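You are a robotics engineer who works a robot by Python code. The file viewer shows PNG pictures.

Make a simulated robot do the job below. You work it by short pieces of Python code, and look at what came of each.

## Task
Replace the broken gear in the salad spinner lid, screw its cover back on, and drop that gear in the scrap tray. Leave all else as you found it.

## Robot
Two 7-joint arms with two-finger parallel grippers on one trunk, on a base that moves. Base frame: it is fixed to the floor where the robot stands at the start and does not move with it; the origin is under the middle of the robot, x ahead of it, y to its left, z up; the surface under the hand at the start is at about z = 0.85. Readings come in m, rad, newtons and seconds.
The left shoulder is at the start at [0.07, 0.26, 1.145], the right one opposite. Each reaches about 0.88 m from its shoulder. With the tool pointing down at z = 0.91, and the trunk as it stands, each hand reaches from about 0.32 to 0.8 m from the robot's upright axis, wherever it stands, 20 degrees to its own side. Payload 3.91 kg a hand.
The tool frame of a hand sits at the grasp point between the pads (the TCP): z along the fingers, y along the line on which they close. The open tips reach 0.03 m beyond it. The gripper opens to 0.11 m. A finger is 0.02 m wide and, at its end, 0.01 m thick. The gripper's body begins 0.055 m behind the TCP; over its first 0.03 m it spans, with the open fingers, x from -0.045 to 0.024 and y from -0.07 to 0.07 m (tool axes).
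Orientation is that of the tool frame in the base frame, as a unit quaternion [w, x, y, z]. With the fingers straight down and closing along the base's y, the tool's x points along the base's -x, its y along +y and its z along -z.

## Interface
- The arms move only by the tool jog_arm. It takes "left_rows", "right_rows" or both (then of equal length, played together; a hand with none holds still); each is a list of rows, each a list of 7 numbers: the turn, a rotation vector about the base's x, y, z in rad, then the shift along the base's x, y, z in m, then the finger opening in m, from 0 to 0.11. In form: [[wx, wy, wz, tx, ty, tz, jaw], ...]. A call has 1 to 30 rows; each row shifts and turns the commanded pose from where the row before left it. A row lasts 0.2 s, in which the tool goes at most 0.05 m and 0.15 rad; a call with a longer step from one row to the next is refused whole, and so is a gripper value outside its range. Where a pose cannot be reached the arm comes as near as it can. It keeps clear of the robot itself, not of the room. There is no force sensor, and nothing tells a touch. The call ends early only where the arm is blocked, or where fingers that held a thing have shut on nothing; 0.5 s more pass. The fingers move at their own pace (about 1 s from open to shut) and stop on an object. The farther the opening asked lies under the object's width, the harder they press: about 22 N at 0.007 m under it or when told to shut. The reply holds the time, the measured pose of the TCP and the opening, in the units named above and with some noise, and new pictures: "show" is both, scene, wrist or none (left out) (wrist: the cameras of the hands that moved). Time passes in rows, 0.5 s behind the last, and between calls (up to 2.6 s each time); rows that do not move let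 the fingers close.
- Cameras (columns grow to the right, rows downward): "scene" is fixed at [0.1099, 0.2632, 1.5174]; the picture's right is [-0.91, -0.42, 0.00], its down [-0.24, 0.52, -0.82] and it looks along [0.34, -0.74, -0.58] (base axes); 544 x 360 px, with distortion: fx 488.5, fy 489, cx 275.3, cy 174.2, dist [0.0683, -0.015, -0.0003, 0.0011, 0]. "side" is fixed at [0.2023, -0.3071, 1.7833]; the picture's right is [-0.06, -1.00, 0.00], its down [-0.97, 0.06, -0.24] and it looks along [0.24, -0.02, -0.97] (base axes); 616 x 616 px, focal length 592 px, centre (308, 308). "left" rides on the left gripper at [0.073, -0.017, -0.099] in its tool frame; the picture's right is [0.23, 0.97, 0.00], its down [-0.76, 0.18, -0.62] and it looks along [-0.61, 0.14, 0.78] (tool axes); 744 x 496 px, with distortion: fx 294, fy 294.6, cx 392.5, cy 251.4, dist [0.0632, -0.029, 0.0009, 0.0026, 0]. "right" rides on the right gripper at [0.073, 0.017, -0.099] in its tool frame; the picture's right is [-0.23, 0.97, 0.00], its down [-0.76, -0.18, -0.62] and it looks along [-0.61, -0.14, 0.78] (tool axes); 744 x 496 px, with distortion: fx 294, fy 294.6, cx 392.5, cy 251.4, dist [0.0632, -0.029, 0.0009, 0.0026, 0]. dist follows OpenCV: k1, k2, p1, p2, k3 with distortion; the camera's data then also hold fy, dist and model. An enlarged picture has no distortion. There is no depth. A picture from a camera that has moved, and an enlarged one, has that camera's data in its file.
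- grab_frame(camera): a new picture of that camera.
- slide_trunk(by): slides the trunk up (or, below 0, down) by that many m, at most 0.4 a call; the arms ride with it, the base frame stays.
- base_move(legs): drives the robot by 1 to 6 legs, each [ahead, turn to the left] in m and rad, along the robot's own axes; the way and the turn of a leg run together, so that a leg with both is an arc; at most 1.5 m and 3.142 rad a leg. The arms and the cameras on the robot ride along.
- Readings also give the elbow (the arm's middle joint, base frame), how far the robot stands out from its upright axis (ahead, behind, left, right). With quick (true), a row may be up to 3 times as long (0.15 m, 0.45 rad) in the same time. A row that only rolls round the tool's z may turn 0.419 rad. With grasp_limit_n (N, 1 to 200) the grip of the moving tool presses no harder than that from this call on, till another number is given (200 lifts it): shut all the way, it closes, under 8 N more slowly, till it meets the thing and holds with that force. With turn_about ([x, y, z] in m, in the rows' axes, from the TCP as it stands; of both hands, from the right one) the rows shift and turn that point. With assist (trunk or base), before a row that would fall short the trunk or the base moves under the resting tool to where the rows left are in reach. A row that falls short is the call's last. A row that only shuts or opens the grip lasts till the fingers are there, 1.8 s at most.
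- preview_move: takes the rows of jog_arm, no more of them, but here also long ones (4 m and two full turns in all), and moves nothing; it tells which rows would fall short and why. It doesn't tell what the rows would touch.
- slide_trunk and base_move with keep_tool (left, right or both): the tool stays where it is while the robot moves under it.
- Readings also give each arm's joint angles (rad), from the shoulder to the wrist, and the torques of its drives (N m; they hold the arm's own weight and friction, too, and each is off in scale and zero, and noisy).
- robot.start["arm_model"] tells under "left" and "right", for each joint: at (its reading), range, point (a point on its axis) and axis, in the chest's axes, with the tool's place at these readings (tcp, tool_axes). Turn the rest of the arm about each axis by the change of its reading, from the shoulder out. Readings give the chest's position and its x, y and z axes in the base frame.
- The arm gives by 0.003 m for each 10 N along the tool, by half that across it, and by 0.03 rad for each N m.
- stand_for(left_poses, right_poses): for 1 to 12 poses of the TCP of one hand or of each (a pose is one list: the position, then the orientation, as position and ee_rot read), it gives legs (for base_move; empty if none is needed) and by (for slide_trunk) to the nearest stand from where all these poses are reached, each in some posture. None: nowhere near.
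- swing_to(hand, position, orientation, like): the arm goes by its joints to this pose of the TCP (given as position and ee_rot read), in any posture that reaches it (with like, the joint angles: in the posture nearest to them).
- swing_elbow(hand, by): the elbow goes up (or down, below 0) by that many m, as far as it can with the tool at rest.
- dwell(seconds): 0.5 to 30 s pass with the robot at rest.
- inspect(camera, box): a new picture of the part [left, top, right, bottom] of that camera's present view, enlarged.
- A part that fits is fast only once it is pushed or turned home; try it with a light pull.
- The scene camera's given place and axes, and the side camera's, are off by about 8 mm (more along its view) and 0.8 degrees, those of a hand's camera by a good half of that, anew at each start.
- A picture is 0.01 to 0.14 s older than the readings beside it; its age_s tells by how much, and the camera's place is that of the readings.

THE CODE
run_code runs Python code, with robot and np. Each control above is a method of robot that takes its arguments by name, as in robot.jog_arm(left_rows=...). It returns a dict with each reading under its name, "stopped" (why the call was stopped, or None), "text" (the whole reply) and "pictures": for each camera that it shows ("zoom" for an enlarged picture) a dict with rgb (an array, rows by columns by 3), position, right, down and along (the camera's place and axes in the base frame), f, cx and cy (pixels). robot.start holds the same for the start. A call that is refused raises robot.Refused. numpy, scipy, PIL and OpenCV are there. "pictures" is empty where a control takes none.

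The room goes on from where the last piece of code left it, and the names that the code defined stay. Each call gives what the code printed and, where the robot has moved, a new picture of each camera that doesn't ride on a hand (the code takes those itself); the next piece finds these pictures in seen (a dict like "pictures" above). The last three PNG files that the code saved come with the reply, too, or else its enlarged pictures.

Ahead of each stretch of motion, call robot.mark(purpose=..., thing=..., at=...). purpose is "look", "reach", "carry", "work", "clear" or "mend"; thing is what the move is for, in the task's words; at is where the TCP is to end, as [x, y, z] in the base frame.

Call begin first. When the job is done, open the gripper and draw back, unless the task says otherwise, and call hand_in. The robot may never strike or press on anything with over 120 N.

Request:
begin()

```text
The code runs in /workdir/runs/start0.
time: 0.0
left_position: [0.5268, -0.022, 1.1172]
left_ee_rot: [0.0, 0.0, 1.0, 0.001]
left_finger_gap: 0.1101
left_joint angles: [2.459, -0.213, -2.339, 1.377, -0.705, 1.019, -3.005]
left_joint torques: [23.46, 7.71, 2.84, -4.82, -0.01, 0.17, 0.02]
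left_elbow: [0.3163, 0.1599, 1.4147]
right_position: [0.3553, -0.524, 1.0647]
right_ee_rot: [-0.001, 0.0, 1.0, 0.0]
right_finger_gap: 0.11
right_joint angles: [-0.079, 2.129, 0.18, 2.04, -1.368, 0.529, 2.169]
right_joint torques: [5.78, 11.91, 2.96, -2.69, 0.09, -0.08, -0.36]
right_elbow: [0.1171, -0.5775, 1.3451]
trunk travel left (down, up): [-0.655, 0.285]
robot x, y, heading: [-0.0001, 0.0, 0.0]
stands out: [0.574, 0.284, 0.327, 0.661]
chest position: [0.0005, -0.002, 1.1456]
chest axes: [[1.0, 0.0, -0.0001], [0.0, 1.0, 0.0003], [0.0001, -0.0003, 1.0]]
at 0 s; pictures: scene, side
```

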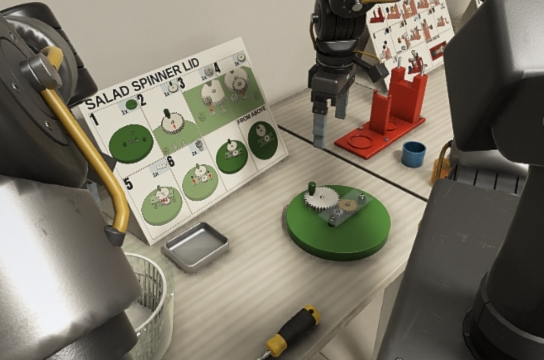

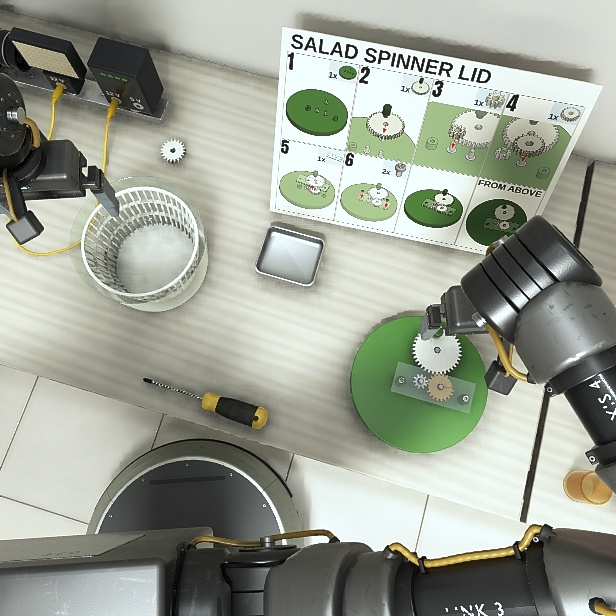

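```python
from PIL import Image
import cv2
def save(p,name):
    Image.fromarray(p['rgb'] if isinstance(p,dict) else p).save(name)
print(robot.start.keys())
print(robot.start['arm_model'])
for k,v in robot.start['pictures'].items():
    print(k,{a:b for a,b in v.items() if a!='rgb'})
r=robot.inspect(camera='side',box=[265,20,605,260]); save(r['pictures']['zoom'],'a.png'); print(r['text'])
print({a:b for a,b in r['pictures']['zoom'].items() if a!='rgb'}, r['pictures']['zoom']['rgb'].shape)
r=robot.inspect(camera='side',box=[380,320,485,425]); save(r['pictures']['zoom'],'b.png'); zs_lid=r['pictures']['zoom']
r=robot.inspect(camera='scene',box=[290,170,380,235]); save(r['pictures']['zoom'],'c.png'); zc_lid=r['pictures']['zoom']
```

```text
dict_keys(['stopped', 'text', 'time', 'left_position', 'left_ee_rot', 'left_finger_gap', 'left_joint angles', 'left_joint torques', 'left_elbow', 'right_position', 'right_ee_rot', 'right_finger_gap', 'right_joint angles', 'right_joint torques', 'right_elbow', 'trunk travel left (down, up)', 'robot x, y, heading', 'stands out', 'chest position', 'chest axes', 'pictures', 'arm_model'])
{'left': {'at': [2.45987, -0.21276, -2.33857, 1.37706, -0.70494, 1.01857, -3.00476], 'range': [[-1.15192, 2.96706], [-0.40143, 2.56563], [-2.56563, 2.56563], [0.03491, 2.51327], [-1.46608, 1.46608], [-2.00713, 2.00713], [-3.00197, 3.00197]], 'point': [[0.0698, 0.1881, 0.0], [0.0698, 0.2605, 0.0], [0.1397, 0.2365, 0.0862], [0.3166, 0.1588, 0.27], [0.4613, -0.013, 0.2039], [0.5267, -0.022, 0.1633], [0.5267, -0.0221, 0.1083]], 'axis': [[0.0, -1.0, 0.0003], [-0.7766, 0.0002, 0.63], [-0.6158, 0.211, -0.7591], [0.6511, 0.6788, -0.3395], [-0.5189, 0.0717, -0.8518], [0.1369, 0.9906, -0.0001], [-0.0009, 0.0002, 1.0]], 'slides': [False, False, False, False, False, False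, False], 'tcp': [0.5268, -0.0221, -0.0267], 'tool_axes': [[-1.0, 0.0005, -0.0009], [0.0005, 1.0, -0.0002], [0.0009, -0.0002, -1.0]]}, 'right': {'at': [-0.07924, 2.12948, 0.17925, 2.03977, -1.36781, 0.52849, 2.16892], 'range': [[-1.15192, 2.96706], [-0.40143, 2.56563], [-2.56563, 2.56563], [0.03491, 2.51327], [-1.46608, 1.46608], [-2.00713, 2.00713], [-3.00197, 3.00197]], 'point': [[0.0698, -0.1875, 0.0001], [0.0698, -0.2598, 0.0002], [0.0746, -0.3561, 0.0602], [0.1165, -0.5777, 0.2024], [0.3327, -0.4913, 0.1777], [0.3547, -0.5237, 0.1108], [0.3547, -0.5237, 0.0558]], 'axis': [[0.0, -1.0, 0.0003], [-0.9969, 0.0, 0.0791], [0.0419, -0.8478, 0.5286], [-0.1118, 0.5218, 0.8457], [0.4862, -0.7135, 0.5045], [0.8264, 0.5631, 0.0001], [0.0003, -0.0002, -1.0]], 'slides': [False, False, False, False, False, False, False], 'tcp': [0.3548, -0.5237, -0.0792], 'tool_axes': [[-1.0, 0.0, -0.0003], [0.0, 1.0, -0.0002], [0.0003, -0.0002, -1.0]]}}
scene {'position': array([0.1099, 0.2632, 1.5174]), 'right': array([-0.9096, -0.4154,  0.    ]), 'down': array([-0.2396,  0.5247, -0.8169]), 'along': array([ 0.3393, -0.7431, -0.5768]), 'f': 488.5, 'cx': 275.3, 'cy': 174.2, 'fy': 489.0, 'dist': array([ 0.0683, -0.015 , -0.0003,  0.0011,  0.    ]), 'model': 'radial', 'age_s': 0.024}
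right {'position': array([ 0.2829, -0.5068,  1.1638]), 'right': array([0.2271, 0.9739, 0.001 ]), 'down': array([ 0.7607, -0.1779,  0.6241]), 'along': array([ 0.6081, -0.141 , -0.7813]), 'f': 294.0, 'cx': 392.5, 'cy': 251.4, 'fy': 294.6, 'dist': array([ 0.0632, -0.029 ,  0.0009,  0.0026,  0.    ]), 'model': 'radial', 'age_s': 0.028}
left {'position': array([ 0.4535, -0.0414,  1.2153]), 'right': array([-0.2253,  0.9743,  0.0018]), 'down': array([0.7615, 0.175 , 0.6241]), 'along': array([ 0.6078,  0.142 , -0.7813]), 'f': 294.0, 'cx': 392.5, 'cy': 251.4, 'fy': 294.6, 'dist': array([ 0.0632, -0.029 ,  0.0009,  0.0026,  0.    ]), 'model': 'radial', 'age_s': 0.039}
side {'position': array([ 0.2023, -0.3071,  1.7833]), 'right': array([-0.0624, -0.9981,  0.    ]), 'down': array([-0.9679,  0.0605, -0.244 ]), 'along': array([ 0.2435, -0.0152, -0.9698]), 'f': 591.8, 'cx': 308.0, 'cy': 308.0, 'age_s': 0.026}
1.81 times; it has an f, cx and cy of its own
{'position': array([ 0.2023, -0.3071,  1.7833]), 'right': array([-0.0624, -0.9981,  0.    ]), 'down': array([-0.9679,  0.0605, -0.244 ]), 'along': array([ 0.2435, -0.0152, -0.9698]), 'f': 1072.2, 'cx': 77.9, 'cy': 558.0, 'age_s': 0.026} (616, 616, 3)
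at 0 s; pictures: a.png, b.png, c.png
```

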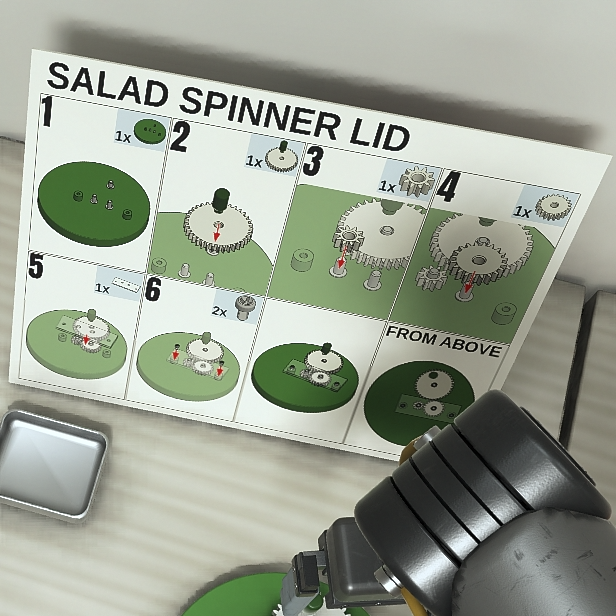

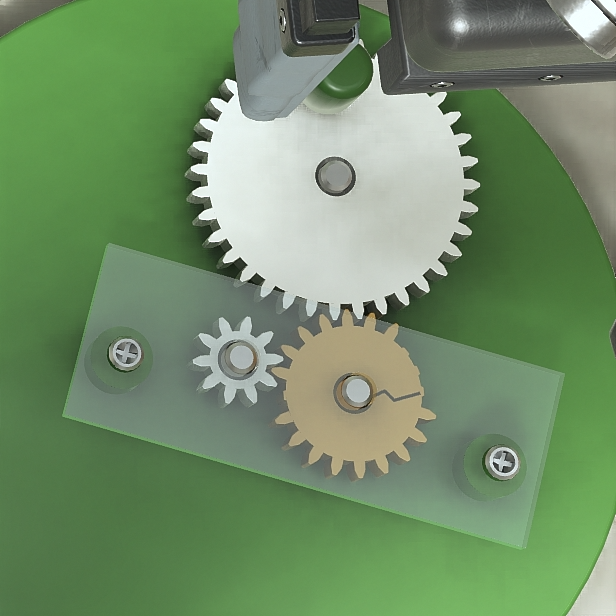

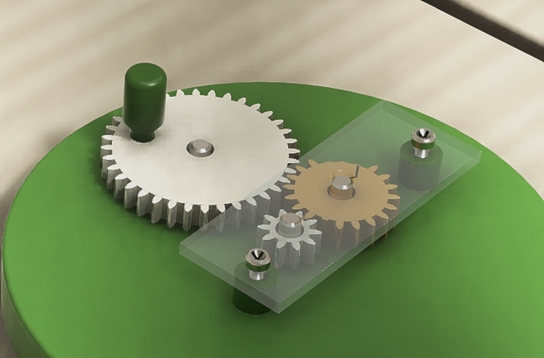

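```python
def zoom(cam,box,name=None):
    r=robot.inspect(camera=cam,box=box); p=r['pictures']['zoom']
    if name: save(p,name)
    return p
zoom('side',[270,130,410,240],'a.png')
zoom('side',[410,70,590,200],'b.png')
zoom('side',[395,160,545,260],'c.png')
```

```text
at 0 s; pictures: a.png, b.png, c.png
```

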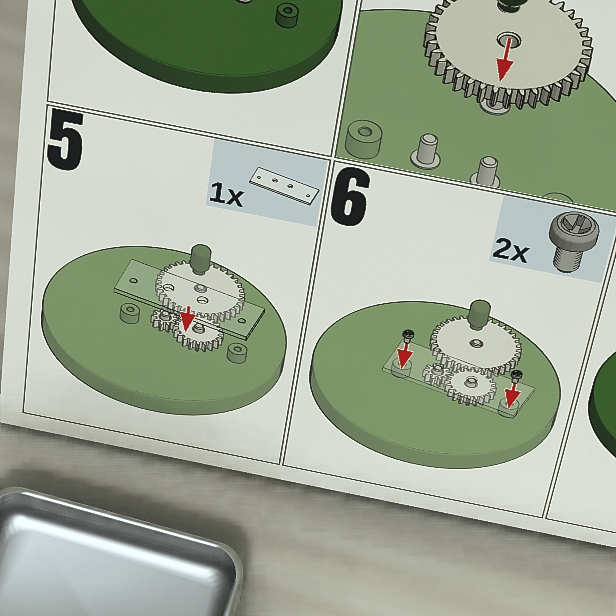

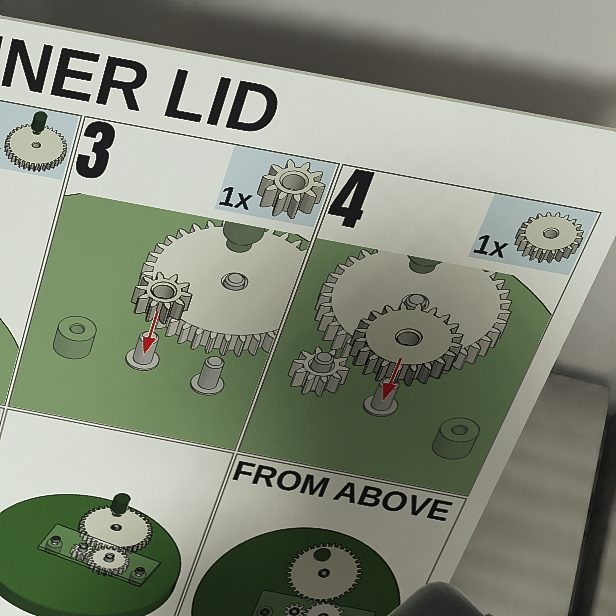

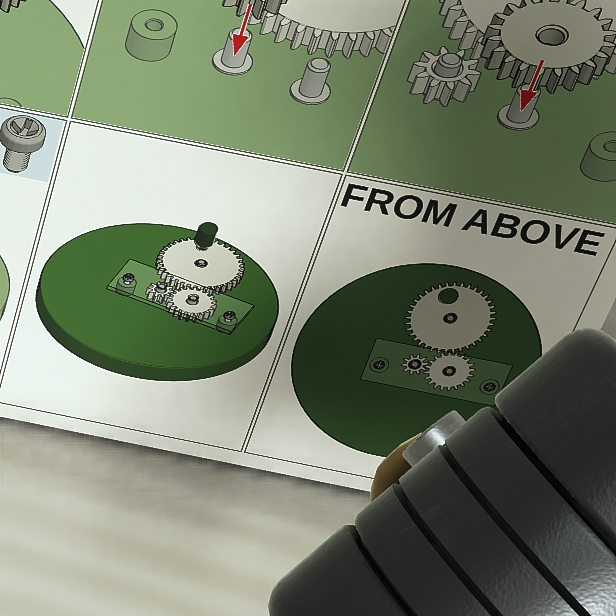

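```python
zs_sd=zoom('side',[135,335,275,475],'a.png')
zc_sd=zoom('scene',[235,295,333,360],'b.png')
zs_g=zoom('side',[123,100,223,200],'c.png')
```

```text
at 0 s; pictures: a.png, b.png, c.png
```

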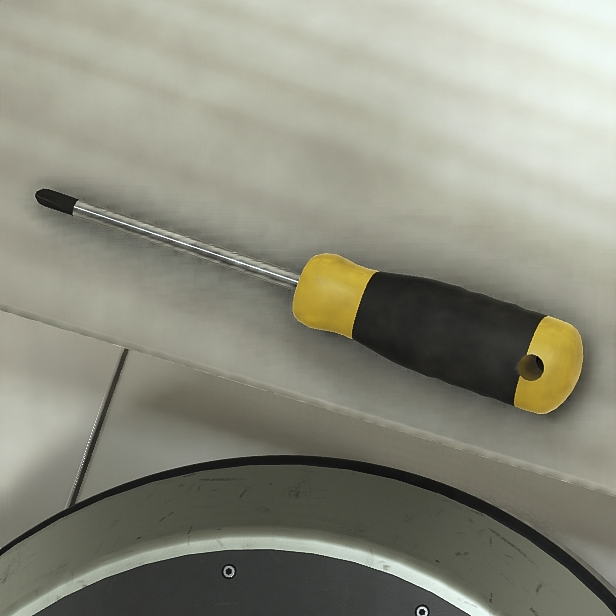

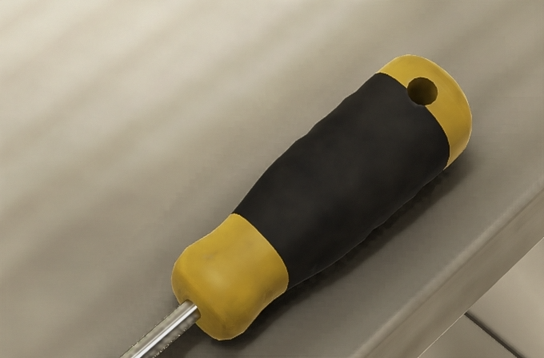

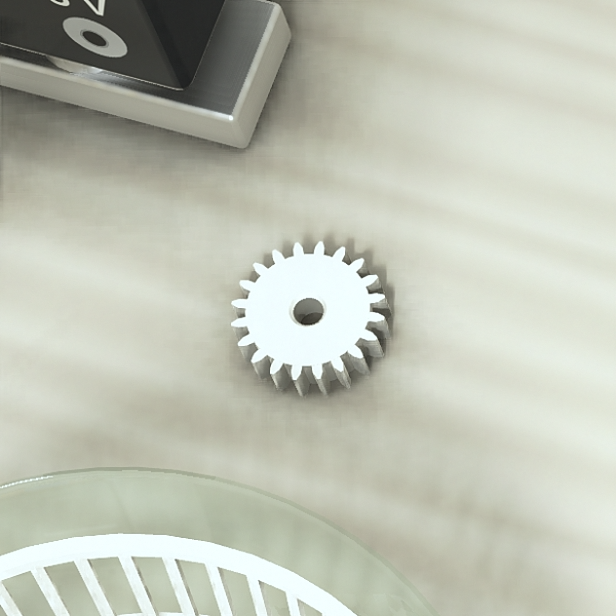

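```python
def grab(cam,name=None):
    r=robot.grab_frame(camera=cam); p=r['pictures'][cam]
    if name: save(p,name)
    return p
L0=grab('left','a.png'); R0=grab('right','b.png')
```

```text
at 0 s; pictures: a.png, b.png
```

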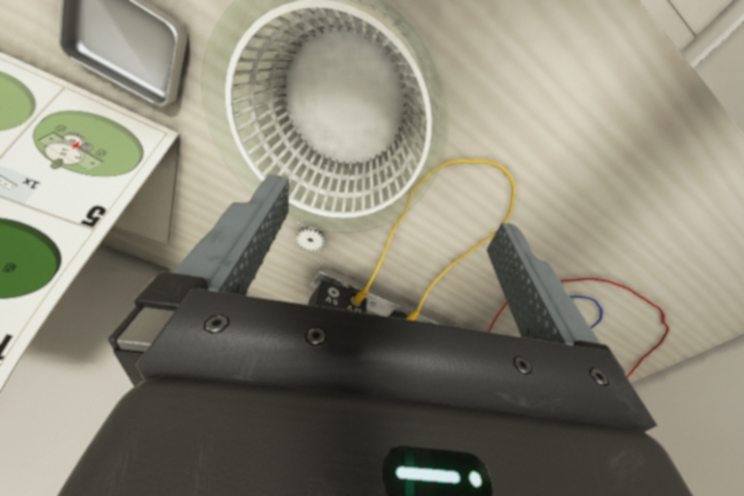

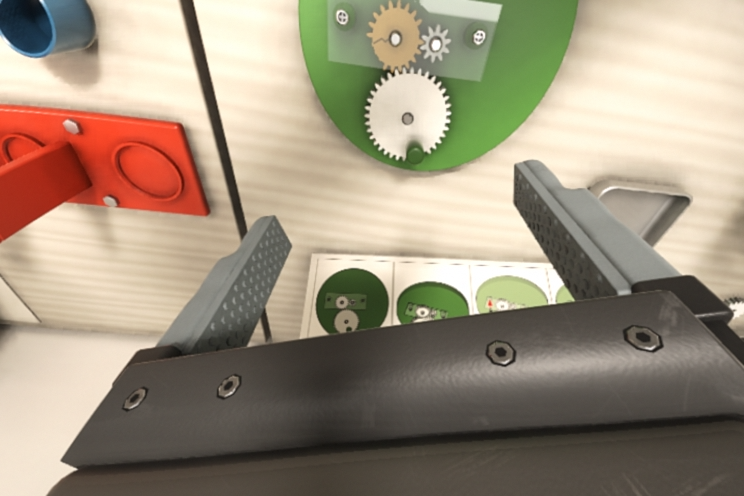

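```python
zr_lid=zoom('right',[315,0,515,133],'a.png')
zc_s1=zoom('scene',[315,200,351,224],'b.png')
zr_s1=zoom('right',[410,0,520,80],'c.png')
for z in (zr_lid,zc_s1,zr_s1): print({a:b for a,b in z.items() if a!='rgb'})
```

```text
{'position': array([ 0.2829, -0.5068,  1.1638]), 'right': array([0.2271, 0.9739, 0.001 ]), 'down': array([ 0.7607, -0.1779,  0.6241]), 'along': array([ 0.6081, -0.141 , -0.7813]), 'f': 1111.7, 'cx': 290.4, 'cy': 930.9, 'age_s': 0.028}
{'position': array([0.1099, 0.2632, 1.5174]), 'right': array([-0.9096, -0.4154,  0.    ]), 'down': array([-0.2396,  0.5247, -0.8169]), 'along': array([ 0.3393, -0.7431, -0.5768]), 'f': 7313.4, 'cx': -590.1, 'cy': -385.7, 'age_s': 0.024}
{'position': array([ 0.2829, -0.5068,  1.1638]), 'right': array([0.2271, 0.9739, 0.001 ]), 'down': array([ 0.7607, -0.1779,  0.6241]), 'along': array([ 0.6081, -0.141 , -0.7813]), 'f': 1907.1, 'cx': -83.6, 'cy': 1582.9, 'age_s': 0.028}
at 0 s; pictures: a.png, b.png, c.png
```

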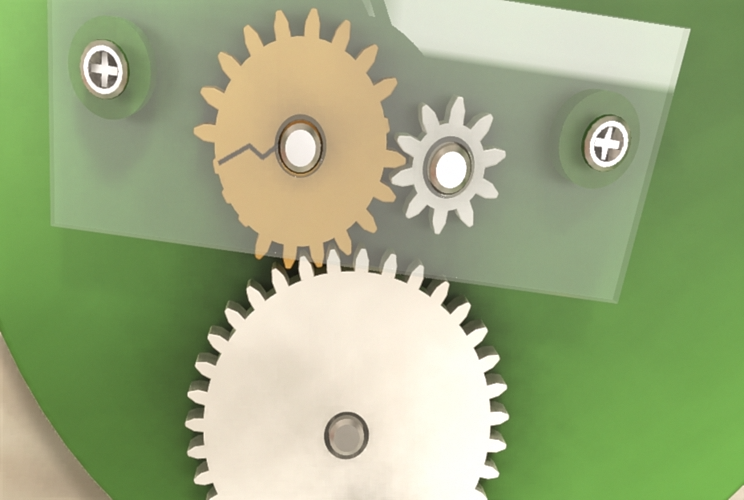

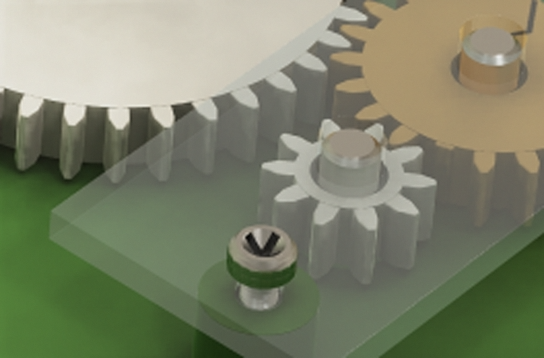

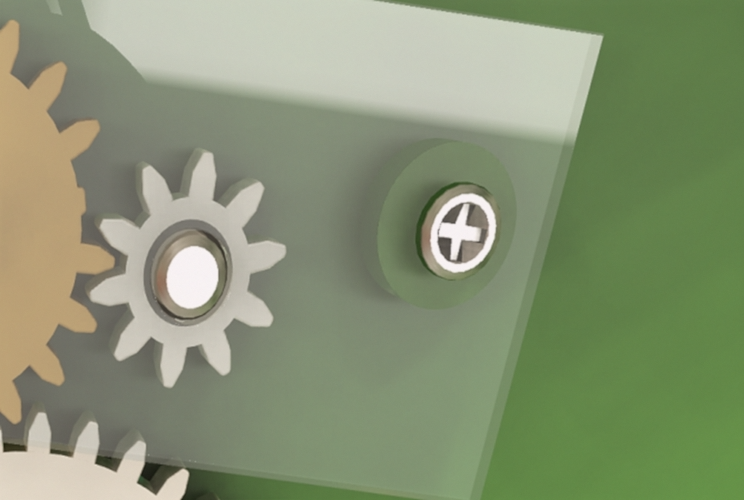

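```python
from scipy.spatial.transform import Rotation as Rot
from scipy.optimize import least_squares
np.set_printoptions(precision=4,suppress=True,linewidth=150)
def Rc(p):
    M=np.array([p['right'],p['down'],p['along']]).T
    u,s,vt=np.linalg.svd(M); return u@vt
def nrm(p,uv):
    if 'dist' in p:
        K=np.array([[p['f'],0,p['cx']],[0,p['fy'],p['cy']],[0,0,1.]])
        xy=cv2.undistortPointsIter(np.array([[uv]],float),K,np.array(p['dist']),None,None,(3,100,1e-9))[0,0]
    else:
        xy=np.array([(uv[0]-p['cx'])/p['f'],(uv[1]-p['cy'])/p['f']])
    return np.array([xy[0],xy[1],1.])
def ray(p,uv):
    d=Rc(p)@nrm(p,uv); return np.array(p['position']),d/np.linalg.norm(d)
def atz(p,uv,z):
    o,d=ray(p,uv); return o+d*(z-o[2])/d[2]
def tri(*obs):
    A=np.zeros((3,3));b=np.zeros(3);rs=[]
    for p,uv in obs:
        o,d=ray(p,uv);P=np.eye(3)-np.outer(d,d);A+=P;b+=P@o;rs.append((o,P))
    x=np.linalg.solve(A,b); return x,np.array([np.linalg.norm(P@(x-o)) for o,P in rs])
def proj(p,X):
    c=(np.atleast_2d(X)-p['position'])@Rc(p)
    if 'dist' in p:
        K=np.array([[p['f'],0,p['cx']],[0,p['fy'],p['cy']],[0,0,1.]])
        uv=cv2.projectPoints(c.astype(float),np.zeros(3),np.zeros(3),K,np.array(p['dist']))[0][:,0]
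    else:
        uv=c[:,:2]/c[:,2:]*p['f']+[p['cx'],p['cy']]
    return uv[0] if np.ndim(X)==1 else uv
pts={'s1':((126,353),(258,256),(608,144)),'s2':((503,462),(423,134),(103,69)),
'pinS':((241,357),(290,219),(451,170)),'pinM':((357,390),(342,182),(301,147)),'pinB':((336,174),(200,145),(346,436)),
'c1':((109,243),(180,246),(618,303)),'c2':((63,416),(277,305),(690,29)),'c3':((526,549),(481,150),None),'c4':((565,373),(381,100),(50,226))}
for k,(a,b,c) in pts.items():
    print(k,tri((zs_lid,a),(zc_lid,b)), tri((zr_lid,c),(zc_lid,b)) if c else None)
S0=robot.start['pictures']['side'];C0=robot.start['pictures']['scene']
print('gear',tri((zs_g,(308,311)),(L0,(310,238))))
print('sd hole',tri((zs_sd,(530,367)),(zc_sd,(422,91))))
print('sd neck',tri((zs_sd,(298,281)),(zc_sd,(192,310))))
print('tray', tri((S0,(290,256)),(C0,(196,246))))
```

```text
s1 (array([ 0.3092, -0.453 ,  0.8967]), array([0.0044, 0.0044])) (array([ 0.3124, -0.4497,  0.8991]), array([0.0004, 0.0004]))
s2 (array([ 0.2758, -0.5455,  0.8974]), array([0.0045, 0.0045])) (array([ 0.2791, -0.5415,  0.9   ]), array([0.0004, 0.0004]))
pinS (array([ 0.307 , -0.4832,  0.8919]), array([0.0045, 0.0045])) (array([ 0.3102, -0.4796,  0.8944]), array([0.0005, 0.0005]))
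pinM (array([ 0.2966, -0.512 ,  0.8917]), array([0.0043, 0.0043])) (array([ 0.2996, -0.5081,  0.8944]), array([0.0004, 0.0004]))
pinB (array([ 0.353 , -0.5136,  0.8896]), array([0.0043, 0.0043])) (array([ 0.3557, -0.5101,  0.892 ]), array([0.0007, 0.0007]))
c1 (array([ 0.3383, -0.4523,  0.8916]), array([0.0043, 0.0043])) (array([ 0.3413, -0.4483,  0.8948]), array([0.0002, 0.0002]))
c2 (array([ 0.2953, -0.4359,  0.8922]), array([0.0051, 0.0051])) (array([ 0.2989, -0.4327,  0.8945]), array([0.0008, 0.0008]))
c3 (array([ 0.254 , -0.5494,  0.8941]), array([0.0046, 0.0046])) None
c4 (array([ 0.2977, -0.5654,  0.8929]), array([0.0046, 0.0046])) (array([ 0.3009, -0.561 ,  0.8958]), array([0.0006, 0.0006]))
gear (array([ 0.7343, -0.1041,  0.854 ]), array([0.0026, 0.0026]))
sd hole (array([ 0.2676, -0.231 ,  0.8841]), array([0.0048, 0.0048]))
sd neck (array([ 0.3033, -0.1495,  0.8651]), array([0.0045, 0.0045]))
tray (array([ 0.5262, -0.2961,  0.8673]), array([0.0047, 0.0047]))
at 0 s; pictures: none, as the robot has not moved
```

```python
import datetime
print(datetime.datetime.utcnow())
def q2R(q): return Rot.from_quat([q[1],q[2],q[3],q[0]]).as_matrix()
def R2q(R):
    q=Rot.from_matrix(R).as_quat(); return [float(q[3]),float(q[0]),float(q[1]),float(q[2])]
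def Rz(a): return Rot.from_rotvec([0,0,a]).as_matrix()
def RV(v): return Rot.from_rotvec(v).as_matrix()
def rv(R): return Rot.from_matrix(R).as_rotvec()
D0=np.diag([-1.,1,-1]); rad=np.radians; deg=np.degrees
def down(yaw): return Rz(rad(yaw))@D0
def pose(p,R): return [float(x) for x in p]+R2q(R)
r=robot.stand_for(left_poses=[pose([0.30,-0.51,0.91],down(-60)),pose([0.285,-0.53,0.91],down(-110)),pose([0.735,-0.104,0.885],down(0)),pose([0.30,-0.16,0.885],down(-110))],
 right_poses=[pose([0.312,-0.45,1.06],down(0)),pose([0.279,-0.54,1.06],down(0))])
print(r['text'])
r=robot.preview_move(left_rows=[[0,0,-1.9,-0.22,-0.14,-0.15,0.06],[0,0,0,0,0,-0.08,0.06]]); print(r['text'])
r=robot.preview_move(left_rows=[[0,0,1.2,-0.22,-0.14,-0.15,0.06],[0,0,0,0,0,-0.08,0.06]]); print(r['text'])
r=robot.grab_frame(camera='right'); print(r.keys(), r['text'])
for i in range(5):
    p=grab('right'); print(p['position'],p['along'],p['right'])
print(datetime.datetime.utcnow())
```

```text
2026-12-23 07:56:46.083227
legs: [[0.0, -1.107], [0.1677, 0.0], [0.0, 0.059]]
by: 0.2
left hand would fall short: row 1, 2 (row 1: the arm would meet the robot's body; short by 0.255 m and 1.606 rad; no clear posture reaches the last pose from here; it does with the tool turned by [-0.227, -0.122, 0.0] rad about the base axes; with assist the robot looks for a place from which the rows are in reach)
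left hand would fall short: row 1, 2 (row 1: the arm would meet the robot's body; short by 0.063 m and 0.262 rad; no clear posture reaches the last pose from here; it does with the tool turned by [-0.244, -0.105, 0.0] rad about the base axes; with assist the robot looks for a place from which the rows are in reach)
dict_keys(['stopped', 'text', 'taken', 'pictures']) taken
[ 0.2829 -0.5068  1.1638] [ 0.6081 -0.141  -0.7813] [0.2271 0.9739 0.001 ]
[ 0.2829 -0.5068  1.1638] [ 0.6081 -0.141  -0.7813] [0.2271 0.9739 0.001 ]
[ 0.2829 -0.5068  1.1638] [ 0.6081 -0.141  -0.7813] [0.2271 0.9739 0.001 ]
[ 0.2829 -0.5068  1.1638] [ 0.6081 -0.141  -0.7813] [0.2271 0.9739 0.001 ]
[ 0.2829 -0.5068  1.1638] [ 0.6081 -0.141  -0.7813] [0.2271 0.9739 0.001 ]
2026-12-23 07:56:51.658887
at 0 s; pictures: scene, side
```

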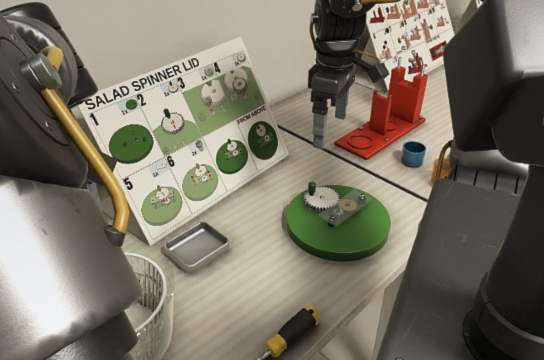

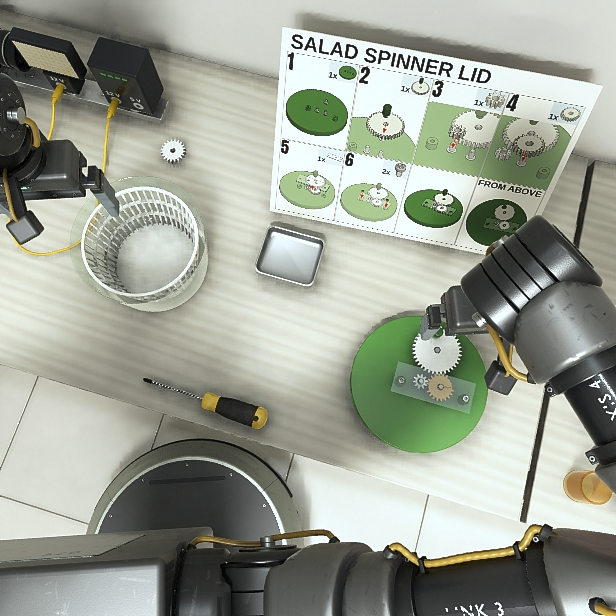

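```python
AM=robot.start['arm_model']
def fk(hand,q,allp=False):
    m=AM[hand]; R=np.eye(3); t=np.zeros(3); P=[];A=[]
    for i in range(7):
        a=np.array(m['axis'][i]); a=a/np.linalg.norm(a); p=np.array(m['point'][i])
        P.append(R@p+t);A.append(R@a)
        Ri=cv2.Rodrigues(a*(q[i]-m['at'][i]))[0]
        t=R@(p-Ri@p)+t; R=R@Ri
    tp=R@np.array(m['tcp'])+t; TR=R@np.array(m['tool_axes']).T
    return (tp,TR,np.array(P),np.array(A)) if allp else (tp,TR)
def ik(hand,p,R,stand,q0,iters=150,center=0.0):
    x,y,h,z=stand; C=Rz(h); p=C.T@(np.array(p)-[x,y,z]); R=C.T@R
    rg=np.array(AM[hand]['range']); q=np.clip(np.array(q0,float),rg[:,0],rg[:,1]); mid=rg.mean(1); hw=(rg[:,1]-rg[:,0])/2
    for it in range(iters):
        tp,TR,P,A=fk(hand,q,True)
        e=np.r_[p-tp,0.3*rv(R@TR.T)]
        if np.linalg.norm(e)<1e-5 and (center==0 or it>60): break
        J=np.vstack([np.cross(A,tp-P).T,0.3*A.T])
        free=np.ones(7,bool)
        for k in range(3):
            Jf=J*free
            Jp=Jf.T@np.linalg.inv(Jf@Jf.T+1e-5*np.eye(6))
            dq=Jp@e
            if center and it<60: dq+=((np.eye(7)-Jp@Jf)@(-center*((q-mid)/hw)**5*free))
            bad=((q<=rg[:,0]+1e-6)&(dq<0))|((q>=rg[:,1]-1e-6)&(dq>0))
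            if not bad.any(): break
            free&=~bad
        n=np.abs(dq).max()
        if n>0.3: dq*=0.3/n
        q=np.clip(q+dq,rg[:,0],rg[:,1])
    tp,TR,P,A=fk(hand,q,True)
    return q,np.linalg.norm(np.r_[p-tp,0.3*rv(R@TR.T)]),(C@P.T).T+[x,y,z]
for hnd in('left','right'):
    tp,TR,P,A=fk(hnd,np.zeros(7),True); print(P,A,tp)
qL0=np.array(robot.start['left_joint angles']);qR0=np.array(robot.start['right_joint angles'])
for nm,uv,z in [('edge1',(0,363),.85),('edge2',(523,521),.85),('gap',(593,160),.85),('lidc',(418.5,384),.877),('bowl',(141,243),.96),('glass',(588,487),.93),('posterBL',(270,211),.85),('posterTL',(283,28),1.05),('posterTR',(602,85),1.05),('tip',(143,380),.862),('butt',(268,420),.867)]:
    print(nm,atz(S0,uv,z))
print('posterTL',tri((S0,(283,28)),(C0,(66,90))),'TR',tri((S0,(602,85)),(C0,(241,37))),'BL',tri((S0,(270,211)),(C0,(150,246))))
print('bowl rim c',tri((S0,(141,243)),(L0,(328,108))))
```

```text
[[ 0.0698  0.1881  0.    ]
 [ 0.0698  0.2605 -0.    ]
 [ 0.0699  0.2604 -0.1136]
 [ 0.1009  0.2603 -0.3784]
 [ 0.0699  0.2602 -0.6105]
 [ 0.0699  0.2601 -0.688 ]
 [ 0.0699  0.2601 -0.743 ]] [[ 0.     -1.      0.0003]
 [ 1.      0.      0.0002]
 [-0.0001  0.0004  1.    ]
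 [-0.0001 -1.      0.0004]
 [ 1.     -0.0001  0.0002]
 [ 0.     -1.      0.0005]
 [-0.0002  0.0005  1.    ]] [ 0.0699  0.2601 -0.878 ]
[[ 0.0698 -0.1875  0.0001]
 [ 0.0698 -0.2598  0.0002]
 [ 0.0698 -0.2598 -0.1134]
 [ 0.1009 -0.2598 -0.3782]
 [ 0.0699 -0.2599 -0.6102]
 [ 0.0698 -0.2598 -0.6878]
 [ 0.0699 -0.2598 -0.7428]] [[ 0.     -1.      0.0003]
 [-1.     -0.     -0.0001]
 [ 0.     -0.0002 -1.    ]
 [-0.     -1.      0.0003]
 [-1.      0.     -0.0001]
 [-0.0001 -1.      0.0002]
 [ 0.0001 -0.0002 -1.    ]] [ 0.0699 -0.2598 -0.8778]
edge1 [0.3772 0.1724 0.85  ]
edge2 [ 0.0898 -0.6213  0.85  ]
gap [ 0.6701 -0.8319  0.85  ]
lidc [ 0.2997 -0.4825  0.877 ]
bowl [ 0.5231 -0.0803  0.96  ]
glass [ 0.1379 -0.6907  0.93  ]
posterBL [ 0.61  -0.268  0.85 ]
posterTL [ 0.8066 -0.3085  1.05  ]
posterTR [ 0.6845 -0.753   1.05  ]
tip [ 0.3343 -0.0578  0.862 ]
butt [ 0.2605 -0.2497  0.867 ]
posterTL (array([ 0.7522, -0.3023,  1.136 ]), array([0.0141, 0.0141])) TR (array([ 0.6385, -0.7085,  1.1229]), array([0.0018, 0.0018])) BL (array([ 0.6111, -0.2666,  0.8594]), array([0.0051, 0.0051]))
bowl rim c (array([ 0.5243, -0.0787,  0.9547]), array([0.0008, 0.0008]))
at 0 s; pictures: none, as the robot has not moved
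```

```python
def tilt(yaw,t): # hand pitched by t deg so that fingers point toward the camera's side (camera on top)
    return down(yaw)@RV([0,rad(t),0])
print(tilt(70,90))
LP={'sd':([0.293,-0.170,0.884],down(69)),'sdup':([0.293,-0.170,0.98],down(69)),
'ho':([0.34,-0.31,1.01],tilt(90,90)),'ho70':([0.34,-0.31,1.01],tilt(70,90)),'ho110':([0.34,-0.31,1.01],tilt(110,90)),
'steady':([0.335,-0.39,0.90],tilt(70,45)),'cover':([0.285,-0.527,0.917],down(70)),'gear':([0.30,-0.508,0.912],down(30)),
'tray':([0.526,-0.296,0.90],down(30)),'spare':([0.735,-0.104,0.882],down(50)),'park':([0.37,-0.30,0.882],down(70))}
RP={'ho':([0.34,-0.31,1.06],down(0)),'s1':([0.312,-0.45,1.065],down(0)),'s2':([0.279,-0.541,1.065],down(0))}
for h in(-40,-50,-60):
  for dz in (0,0.1):
    out=[]
    for hand,PP in(('left',LP),('right',RP)):
      for k,(p,R) in PP.items():
        C=Rz(rad(h)).T
        r=robot.stand_for(**{hand+'_poses':[pose(C@np.array(p)-[0,0,dz],C@R)]})
        if r.get('legs') or r.get('by'): out.append((hand,k,r.get('legs'),r.get('by')))
    print(h,dz,out)
```

```text
[[-0.     -0.9397 -0.342 ]
 [-0.      0.342  -0.9397]
 [ 1.      0.     -0.    ]]
-40 0 [('left', 'cover', [[0.0, -1.107], [0.1677, 0.0], [0.0, 1.107]], 0.0), ('left', 'gear', [[0.0, -1.107], [0.1677, 0.0], [0.0, 1.107]], 0.0), ('left', 'spare', [[0.075, 0.0]], 0.0), ('right', 'ho', [[0.075, 0.0]], 0.0)]
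-40 0.1 [('left', 'cover', [[0.0, -0.464], [0.1677, 0.0], [0.0, 0.464]], 0.0), ('left', 'gear', [[0.0, -0.464], [0.1677, 0.0], [0.0, 0.464]], 0.0), ('left', 'tray', [], -0.1), ('left', 'spare', [[0.075, 0.0]], 0.0), ('right', 'ho', [], 0.1)]
-50 0 [('left', 'ho110', [], 0.1), ('left', 'cover', [[0.0, -0.785], [0.1061, 0.0], [0.0, 0.785]], 0.0), ('left', 'gear', [[0.0, -0.785], [0.1061, 0.0], [0.0, 0.785]], 0.0), ('right', 'ho', [], 0.2), ('right', 's1', [[0.0, -1.571], [-0.075, 0.0], [0.0, 1.571]], 0.0), ('right', 's2', [[0.0, -1.571], [-0.075, 0.0], [0.0, 1.571]], 0.0)]
-50 0.1 [('left', 'cover', [[0.0, -0.785], [0.1061, 0.0], [0.0, 0.785]], 0.0), ('left', 'gear', [[0.0, -0.785], [0.1061, 0.0], [0.0, 0.785]], 0.0), ('left', 'spare', [], -0.1), ('right', 'ho', [], 0.1), ('right', 's1', [[0.0, 0.262]], 0.0), ('right', 's2', [], 0.1)]
-60 0 [('left', 'sd', [], 0.1), ('left', 'sdup', [[-0.075, 0.0]], 0.0), ('left', 'ho', [], 0.1), ('left', 'ho110', [], 0.1), ('left', 'cover', [[0.075, 0.0]], 0.0), ('left', 'gear', [[0.0, -1.571], [0.075, 0.0], [0.0, 1.571]], 0.0), ('right', 'ho', [], 0.2), ('right', 's1', [[0.15, 0.0]], 0.0), ('right', 's2', [[0.0, 0.262]], 0.0)]
-60 0.1 [('left', 'sdup', [], 0.1), ('left', 'cover', [[0.075, 0.0]], 0.0), ('left', 'gear', [[0.075, 0.0]], 0.0), ('right', 'ho', [], 0.1), ('right', 's1', [[0.0, 1.107], [0.1677, 0.0], [0.0, -1.107]], 0.0), ('right', 's2', [[0.0, 0.262]], 0.0)]
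at 0 s; pictures: scene, side
```

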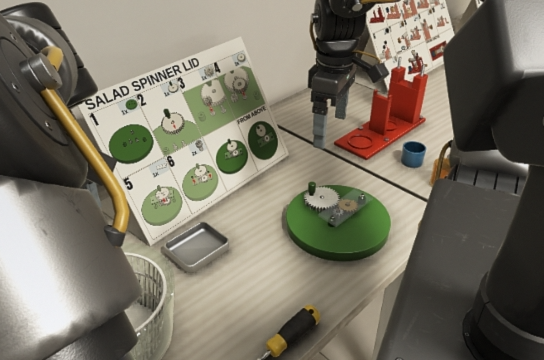

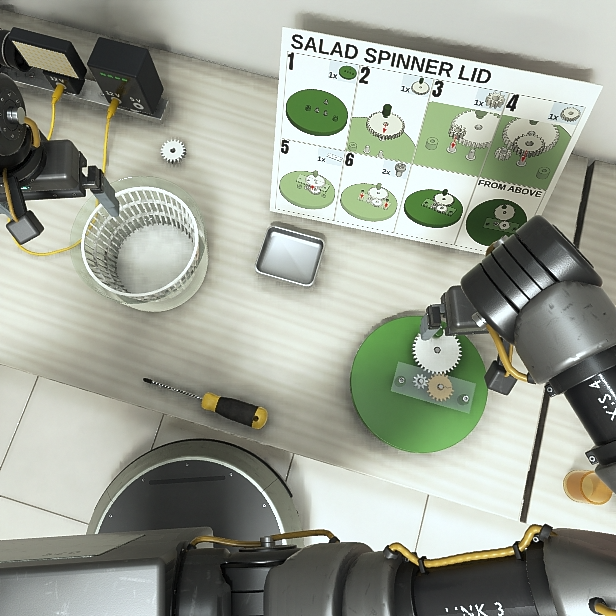

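```python
rng=np.random.default_rng(0)
def margin(hand,q):
    rg=np.array(AM[hand]['range']); return np.minimum(q-rg[:,0],rg[:,1]-q)
def follow(hand,q,stand0,stand1,p0,R0,p1,R1,n=8):
    w=rv(R1@R0.T)
    for s in np.linspace(0,1,n+1)[1:]:
        st=np.array(stand0)*(1-s)+np.array(stand1)*s
        q,e,P=ik(hand,np.array(p0)*(1-s)+np.array(p1)*s,RV(w*s)@R0,st,q,iters=75,center=0.05)
    return q,e,P
st0=(0,0,0,1.145)
for st in [(0,0,rad(-50),1.145),(0,0,rad(-50),1.245),(0,0,rad(-60),1.245),(-0.034,-0.094,rad(-40),1.245),(-0.068,-0.188,rad(-30),1.245),(-0.09,-0.25,rad(-20),1.245)]:
    print('stand',np.array(st))
    for hand,PP,q0 in(('left',LP,qL0),('right',RP,qR0)):
        p0=np.array(robot.start[hand+'_position']);R0_=D0
        q,e,P=follow(hand,q0,st0,st,p0,D0,p0,D0)
        for k,(p,R) in PP.items():
            if k in('ho70','ho110','sdup','park'):continue
            q,e,P=follow(hand,q,st,st,p0,R0_,p,R,4); p0,R0_=p,R
            print('  ',hand,k,np.round(q,2),'err %.4f'%e,'marg %.2f'%margin(hand,q)[:6].min(),'elb',np.round(P[3],2))
```

```text
stand [ 0.      0.     -0.8727  1.145 ]
   left sd [ 1.97  0.12 -2.06  2.47 -0.99 -0.06 -0.4 ] err 0.0000 marg 0.04 elb [ 0.49 -0.15  1.28]
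   left ho [ 0.35  0.48 -0.72  2.49 -0.07 -0.86 -2.5 ] err 0.0000 marg 0.02 elb [0.45 0.11 0.83]
   left steady [ 1.32  0.47 -1.41  2.02 -0.94 -0.47 -1.35] err 0.0000 marg 0.50 elb [ 0.57 -0.05  1.06]
   left cover [ 1.98 -0.4  -2.37  1.07 -1.    1.01 -1.09] err 0.1309 marg 0.00 elb [ 0.32 -0.24  1.26]
   left gear [ 1.92 -0.4  -2.35  0.99 -1.    0.86 -1.84] err 0.0604 marg 0.00 elb [ 0.33 -0.24  1.24]
   left tray [ 1.89  0.4  -2.08  1.61 -1.18  0.27 -2.13] err 0.0000 marg 0.29 elb [ 0.56 -0.07  1.24]
   left spare [ 1.87  0.88 -2.15  1.36 -1.27  0.25 -2.5 ] err 0.0000 marg 0.20 elb [0.62 0.1  1.21]
   right ho [-1.15  2.57  1.81  2.18 -1.47  0.45  2.43] err 0.2225 marg 0.00 elb [-0.1  -0.57  1.29]
   right s1 [-1.15  2.57  1.63  1.93 -1.47  0.38  2.13] err 0.1465 marg 0.00 elb [-0.1  -0.57  1.28]
   right s2 [-1.15  2.57  1.52  1.74 -1.47  0.34  1.91] err 0.1053 marg 0.00 elb [-0.1  -0.57  1.28]
stand [ 0.      0.     -0.8727  1.245 ]
   left sd [ 1.61  0.14 -2.08  2.33 -1.16 -0.31 -0.52] err 0.0000 marg 0.18 elb [ 0.51 -0.16  1.25]
   left ho [ 0.09  0.45 -0.69  2.29  0.02 -0.5  -2.75] err 0.0000 marg 0.22 elb [0.39 0.17 0.9 ]
   left steady [ 0.95  0.46 -1.24  1.87 -0.85 -0.58 -1.75] err 0.0000 marg 0.61 elb [ 0.54 -0.02  1.05]
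   left cover [ 1.64 -0.4  -2.22  0.8  -1.47  0.78 -1.49] err 0.1820 marg 0.00 elb [ 0.33 -0.26  1.25]
   left gear [ 1.55 -0.4  -2.08  0.63 -1.46  0.5  -2.28] err 0.1033 marg 0.00 elb [ 0.33 -0.26  1.22]
   left tray [ 1.65  0.4  -2.03  1.51 -1.14  0.1  -2.2 ] err 0.0000 marg 0.32 elb [ 0.57 -0.08  1.26]
   left spare [ 1.6   0.87 -2.04  1.26 -1.15  0.15 -2.55] err 0.0000 marg 0.32 elb [0.62 0.08 1.24]
   right ho [-1.15  2.57  1.29  2.06 -0.89  0.34  2.26] err 0.2178 marg 0.00 elb [-0.09 -0.57  1.37]
   right s1 [-1.15  2.57  1.27  2.   -1.07  0.24  2.18] err 0.1437 marg 0.00 elb [-0.09 -0.57  1.37]
   right s2 [-1.15  2.57  1.21  1.82 -1.14  0.27  1.97] err 0.1049 marg 0.00 elb [-0.09 -0.57  1.37]
stand [ 0.      0.     -1.0472  1.245 ]
   left sd [ 1.62  0.23 -2.18  2.48 -1.14 -0.43 -0.32] err 0.0000 marg 0.03 elb [ 0.5  -0.22  1.25]
   left ho [-0.16  0.43 -0.41  2.4  -0.03 -0.49 -2.81] err 0.0000 marg 0.11 elb [0.37 0.17 0.9 ]
   left steady [ 0.79  0.64 -1.04  2.03 -0.92 -0.66 -1.7 ] err 0.0000 marg 0.48 elb [ 0.56 -0.04  1.03]
   left cover [ 1.6  -0.23 -2.02  0.83 -1.24  0.33 -1.33] err 0.0000 marg 0.17 elb [ 0.34 -0.3   1.24]
   left gear [ 1.63 -0.15 -2.05  1.02 -1.18  0.3  -1.93] err 0.0000 marg 0.26 elb [ 0.37 -0.29  1.25]
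   left tray [ 1.65  0.68 -2.    1.72 -1.18  0.   -2.11] err 0.0000 marg 0.28 elb [ 0.6  -0.09  1.26]
   left spare [ 1.55  1.19 -1.92  1.43 -1.2   0.05 -2.54] err 0.0000 marg 0.26 elb [0.64 0.09 1.23]
   right ho [-1.15  2.57  1.3   2.13 -0.79  0.27  2.16] err 0.2756 marg 0.00 elb [-0.19 -0.55  1.37]
   right s1 [-1.15  2.57  1.25  1.89 -0.9   0.36  1.92] err 0.2215 marg 0.00 elb [-0.19 -0.55  1.37]
   right s2 [-1.15  2.57  1.23  1.85 -0.99  0.27  1.87] err 0.1807 marg 0.00 elb [-0.19 -0.55  1.37]
stand [-0.034  -0.094  -0.6981  1.245 ]
   left sd [ 1.63  0.19 -2.16  2.44 -1.13 -0.39 -0.66] err 0.0000 marg 0.07 elb [ 0.51 -0.15  1.25]
   left ho [ 0.53  0.81 -1.39  2.33  0.45 -0.36 -2.58] err 0.0000 marg 0.18 elb [0.46 0.16 1.  ]
   left steady [ 1.06  0.52 -1.44  1.96 -0.74 -0.45 -1.78] err 0.0000 marg 0.55 elb [ 0.52 -0.01  1.08]
   left cover [ 1.46 -0.4  -1.64  0.77 -1.47 -0.05 -1.62] err 0.0069 marg 0.00 elb [ 0.33 -0.29  1.21]
   left gear [ 1.63 -0.37 -2.04  1.01 -1.17  0.3  -2.06] err 0.0000 marg 0.03 elb [ 0.35 -0.28  1.25]
   left tray [ 1.66  0.39 -2.05  1.54 -1.13  0.1  -2.33] err 0.0000 marg 0.34 elb [ 0.54 -0.08  1.26]
   left spare [ 1.62  0.71 -2.19  1.05 -1.07  0.31 -2.73] err 0.0000 marg 0.38 elb [0.57 0.04 1.24]
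   right ho [-1.15  2.57  1.3   2.11 -0.88  0.34  2.49] err 0.2259 marg 0.00 elb [-0.03 -0.67  1.37]
   right s1 [-1.15  2.57  1.31  2.11 -1.1   0.24  2.46] err 0.1302 marg 0.00 elb [-0.03 -0.67  1.37]
   right s2 [-1.15  2.57  1.26  1.97 -1.2   0.26  2.28] err 0.0745 marg 0.00 elb [-0.03 -0.68  1.37]
stand [-0.068  -0.188  -0.5236  1.245 ]
   left sd [ 1.6   0.36 -2.16  2.48 -1.17 -0.42 -0.96] err 0.0000 marg 0.03 elb [ 0.49 -0.08  1.24]
   left ho [ 0.6   0.95 -1.38  2.3   0.27 -0.13 -2.39] err 0.0000 marg 0.21 elb [0.39 0.18 1.05]
   left steady [ 1.07  0.58 -1.43  1.98 -0.77 -0.3  -1.9 ] err 0.0000 marg 0.53 elb [0.47 0.01 1.09]
   left cover [ 1.64 -0.36 -1.95  1.19 -1.21  0.21 -1.39] err 0.0000 marg 0.04 elb [ 0.34 -0.31  1.26]
   left gear [ 1.66 -0.3  -2.    1.29 -1.16  0.2  -2.05] err 0.0000 marg 0.10 elb [ 0.36 -0.29  1.26]
   left tray [ 1.68  0.36 -2.09  1.5  -1.1   0.13 -2.52] err 0.0000 marg 0.37 elb [ 0.49 -0.09  1.27]
   left spare [ 1.59  0.46 -2.5   0.69 -0.89  0.68 -2.84] err 0.0000 marg 0.06 elb [ 0.5  -0.04  1.23]
   right ho [-1.15  2.57  1.31  2.14 -0.85  0.33  2.69] err 0.2434 marg 0.00 elb [ 0.04 -0.76  1.37]
   right s1 [-1.15  2.57  1.34  2.19 -1.09  0.23  2.72] err 0.1340 marg 0.00 elb [ 0.04 -0.76  1.37]
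   right s2 [-1.15  2.57  1.3   2.11 -1.22  0.26  2.6 ] err 0.0667 marg 0.00 elb [ 0.04 -0.76  1.37]
stand [-0.09   -0.25   -0.3491  1.245 ]
   left sd [ 1.59  0.46 -2.09  2.4  -1.19 -0.35 -1.3 ] err 0.0000 marg 0.11 elb [ 0.44 -0.01  1.24]
   left ho [ 0.65  0.94 -1.28  2.2   0.05  0.06 -2.27] err 0.0000 marg 0.32 elb [0.31 0.19 1.05]
   left steady [ 1.12  0.53 -1.47  1.9  -0.8  -0.14 -2.01] err 0.0000 marg 0.61 elb [0.41 0.02 1.1 ]
   left cover [ 1.64 -0.39 -1.94  1.26 -1.21  0.19 -1.47] err 0.0000 marg 0.01 elb [ 0.32 -0.31  1.26]
   left gear [ 1.67 -0.34 -1.99  1.33 -1.15  0.19 -2.15] err 0.0000 marg 0.07 elb [ 0.34 -0.29  1.27]
   left tray [ 1.69  0.22 -2.17  1.35 -1.04  0.24 -2.69] err 0.0000 marg 0.40 elb [ 0.44 -0.1   1.27]
   left spare [ 1.48  0.22 -2.57  0.32 -0.85  0.94 -2.94] err 0.0464 marg 0.00 elb [ 0.43 -0.09  1.18]
   right ho [-1.15  2.57  1.36  2.27 -0.91  0.2   3.  ] err 0.2304 marg 0.00 elb [ 0.11 -0.79  1.37]
   right s1 [-1.15  2.57  1.37  2.26 -1.12  0.22  3.  ] err 0.1228 marg 0.00 elb [ 0.11 -0.79  1.38]
   right s2 [-1.15  2.57  1.33  2.19 -1.25  0.26  2.85] err 0.0497 marg 0.00 elb [ 0.11 -0.79  1.37]
at 0 s; pictures: none, as the robot has not moved
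```

```python
def prev(hand,p0,R0,poses,jaw=0.06):
    rows=[]
    for p,R in poses:
        rows.append([float(x) for x in np.r_[rv(R@R0.T),np.array(p)-p0,jaw]]); p0,R0=np.array(p),R
    r=robot.preview_move(**{hand+'_rows':rows}); return r
pL=np.array(robot.start['left_position'])
for (bx,by,h,dz) in [(0,0,-55,0),(0,0,-55,0.05),(0,0,-60,0.0),(0,0,-60,0.05),(0,0,-55,0.1),(-0.05,-0.05,-50,0.0),(-0.05,-0.05,-50,0.05)]:
    C=Rz(rad(h)).T
    T=lambda p,R:(C@(np.array(p)-[bx,by,dz]),C@R)
    seq=[T([0.40,-0.12,1.08],down(30)),T(*LP['sdup']),T(*LP['sd']),T(*LP['sdup']),T([0.32,-0.38,1.06],tilt(70,90)),T([0.35,-0.33,1.04],tilt(70,90)),T([0.36,-0.41,0.90],tilt(50,45))]
    r=prev('left',pL,D0,seq); print((bx,by,h,dz),r['text'])
    seq=[T(*LP['park']),T(*LP['cover']),T(*LP['gear']),T(*LP['tray']),T(*LP['spare'])]
    r=prev('left',pL,D0,seq); print('    ',r['text'])
print(r.keys())
```

```text
(0, 0, -55, 0) left hand would fall short: row 2, 3, 4, 5 (row 2: joint 3, 4 at its end (1 is at the shoulder); short by 0.133 m and 0.593 rad; another posture of the arm reaches the last pose; with assist the robot looks for a place from which the rows are in reach)
     every row is in reach
(0, 0, -55, 0.05) left hand would fall short: row 1, 2, 3, 4, 5 (row 1: joint 3, 4 at its end (1 is at the shoulder); short by 0.019 m and 0.087 rad; another posture of the arm reaches the last pose; with assist the robot looks for a place from which the rows are in reach)
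     every row is in reach
(0, 0, -60, 0.0) left hand would fall short: row 1, 2, 3, 4, 5, 6 (row 1: joint 3, 4 at its end (1 is at the shoulder); short by 0.029 m and 0.122 rad; another posture of the arm reaches the last pose; with assist the robot looks for a place from which the rows are in reach)
     every row is in reach
(0, 0, -60, 0.05) left hand would fall short: row 1, 2, 3, 4, 5 (row 1: joint 3, 4 at its end (1 is at the shoulder); short by 0.056 m and 0.227 rad; another posture of the arm reaches the last pose; with assist the robot looks for a place from which the rows are in reach)
     every row is in reach
(0, 0, -55, 0.1) left hand would fall short: row 1, 2, 3, 4, 5 (row 1: joint 3, 4 at its end (1 is at the shoulder); short by 0.037 m and 0.157 rad; another posture of the arm reaches the last pose; with assist the robot looks for a place from which the rows are in reach)
     left hand would fall short: row 2 (row 2: joint 2 at its end (1 is at the shoulder); short by 0.003 m and 0.0 rad; another posture of the arm reaches the last pose; with assist the robot looks for a place from which the rows are in reach)
(-0.05, -0.05, -50, 0.0) left hand would fall short: row 2, 3, 4, 5 (row 2: joint 3, 4 at its end (1 is at the shoulder); short by 0.111 m and 0.489 rad; another posture of the arm reaches the last pose; with assist the robot looks for a place from which the rows are in reach)
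     every row is in reach
(-0.05, -0.05, -50, 0.05) left hand would fall short: row 2, 3, 4, 5 (row 2: joint 3, 4 at its end (1 is at the shoulder); short by 0.149 m and 0.646 rad; another posture of the arm reaches the last pose; with assist the robot looks for a place from which the rows are in reach)
     every row is in reach
dict_keys(['stopped', 'text', 'every row is in reach', 'pictures'])
at 0 s; pictures: scene, side
```

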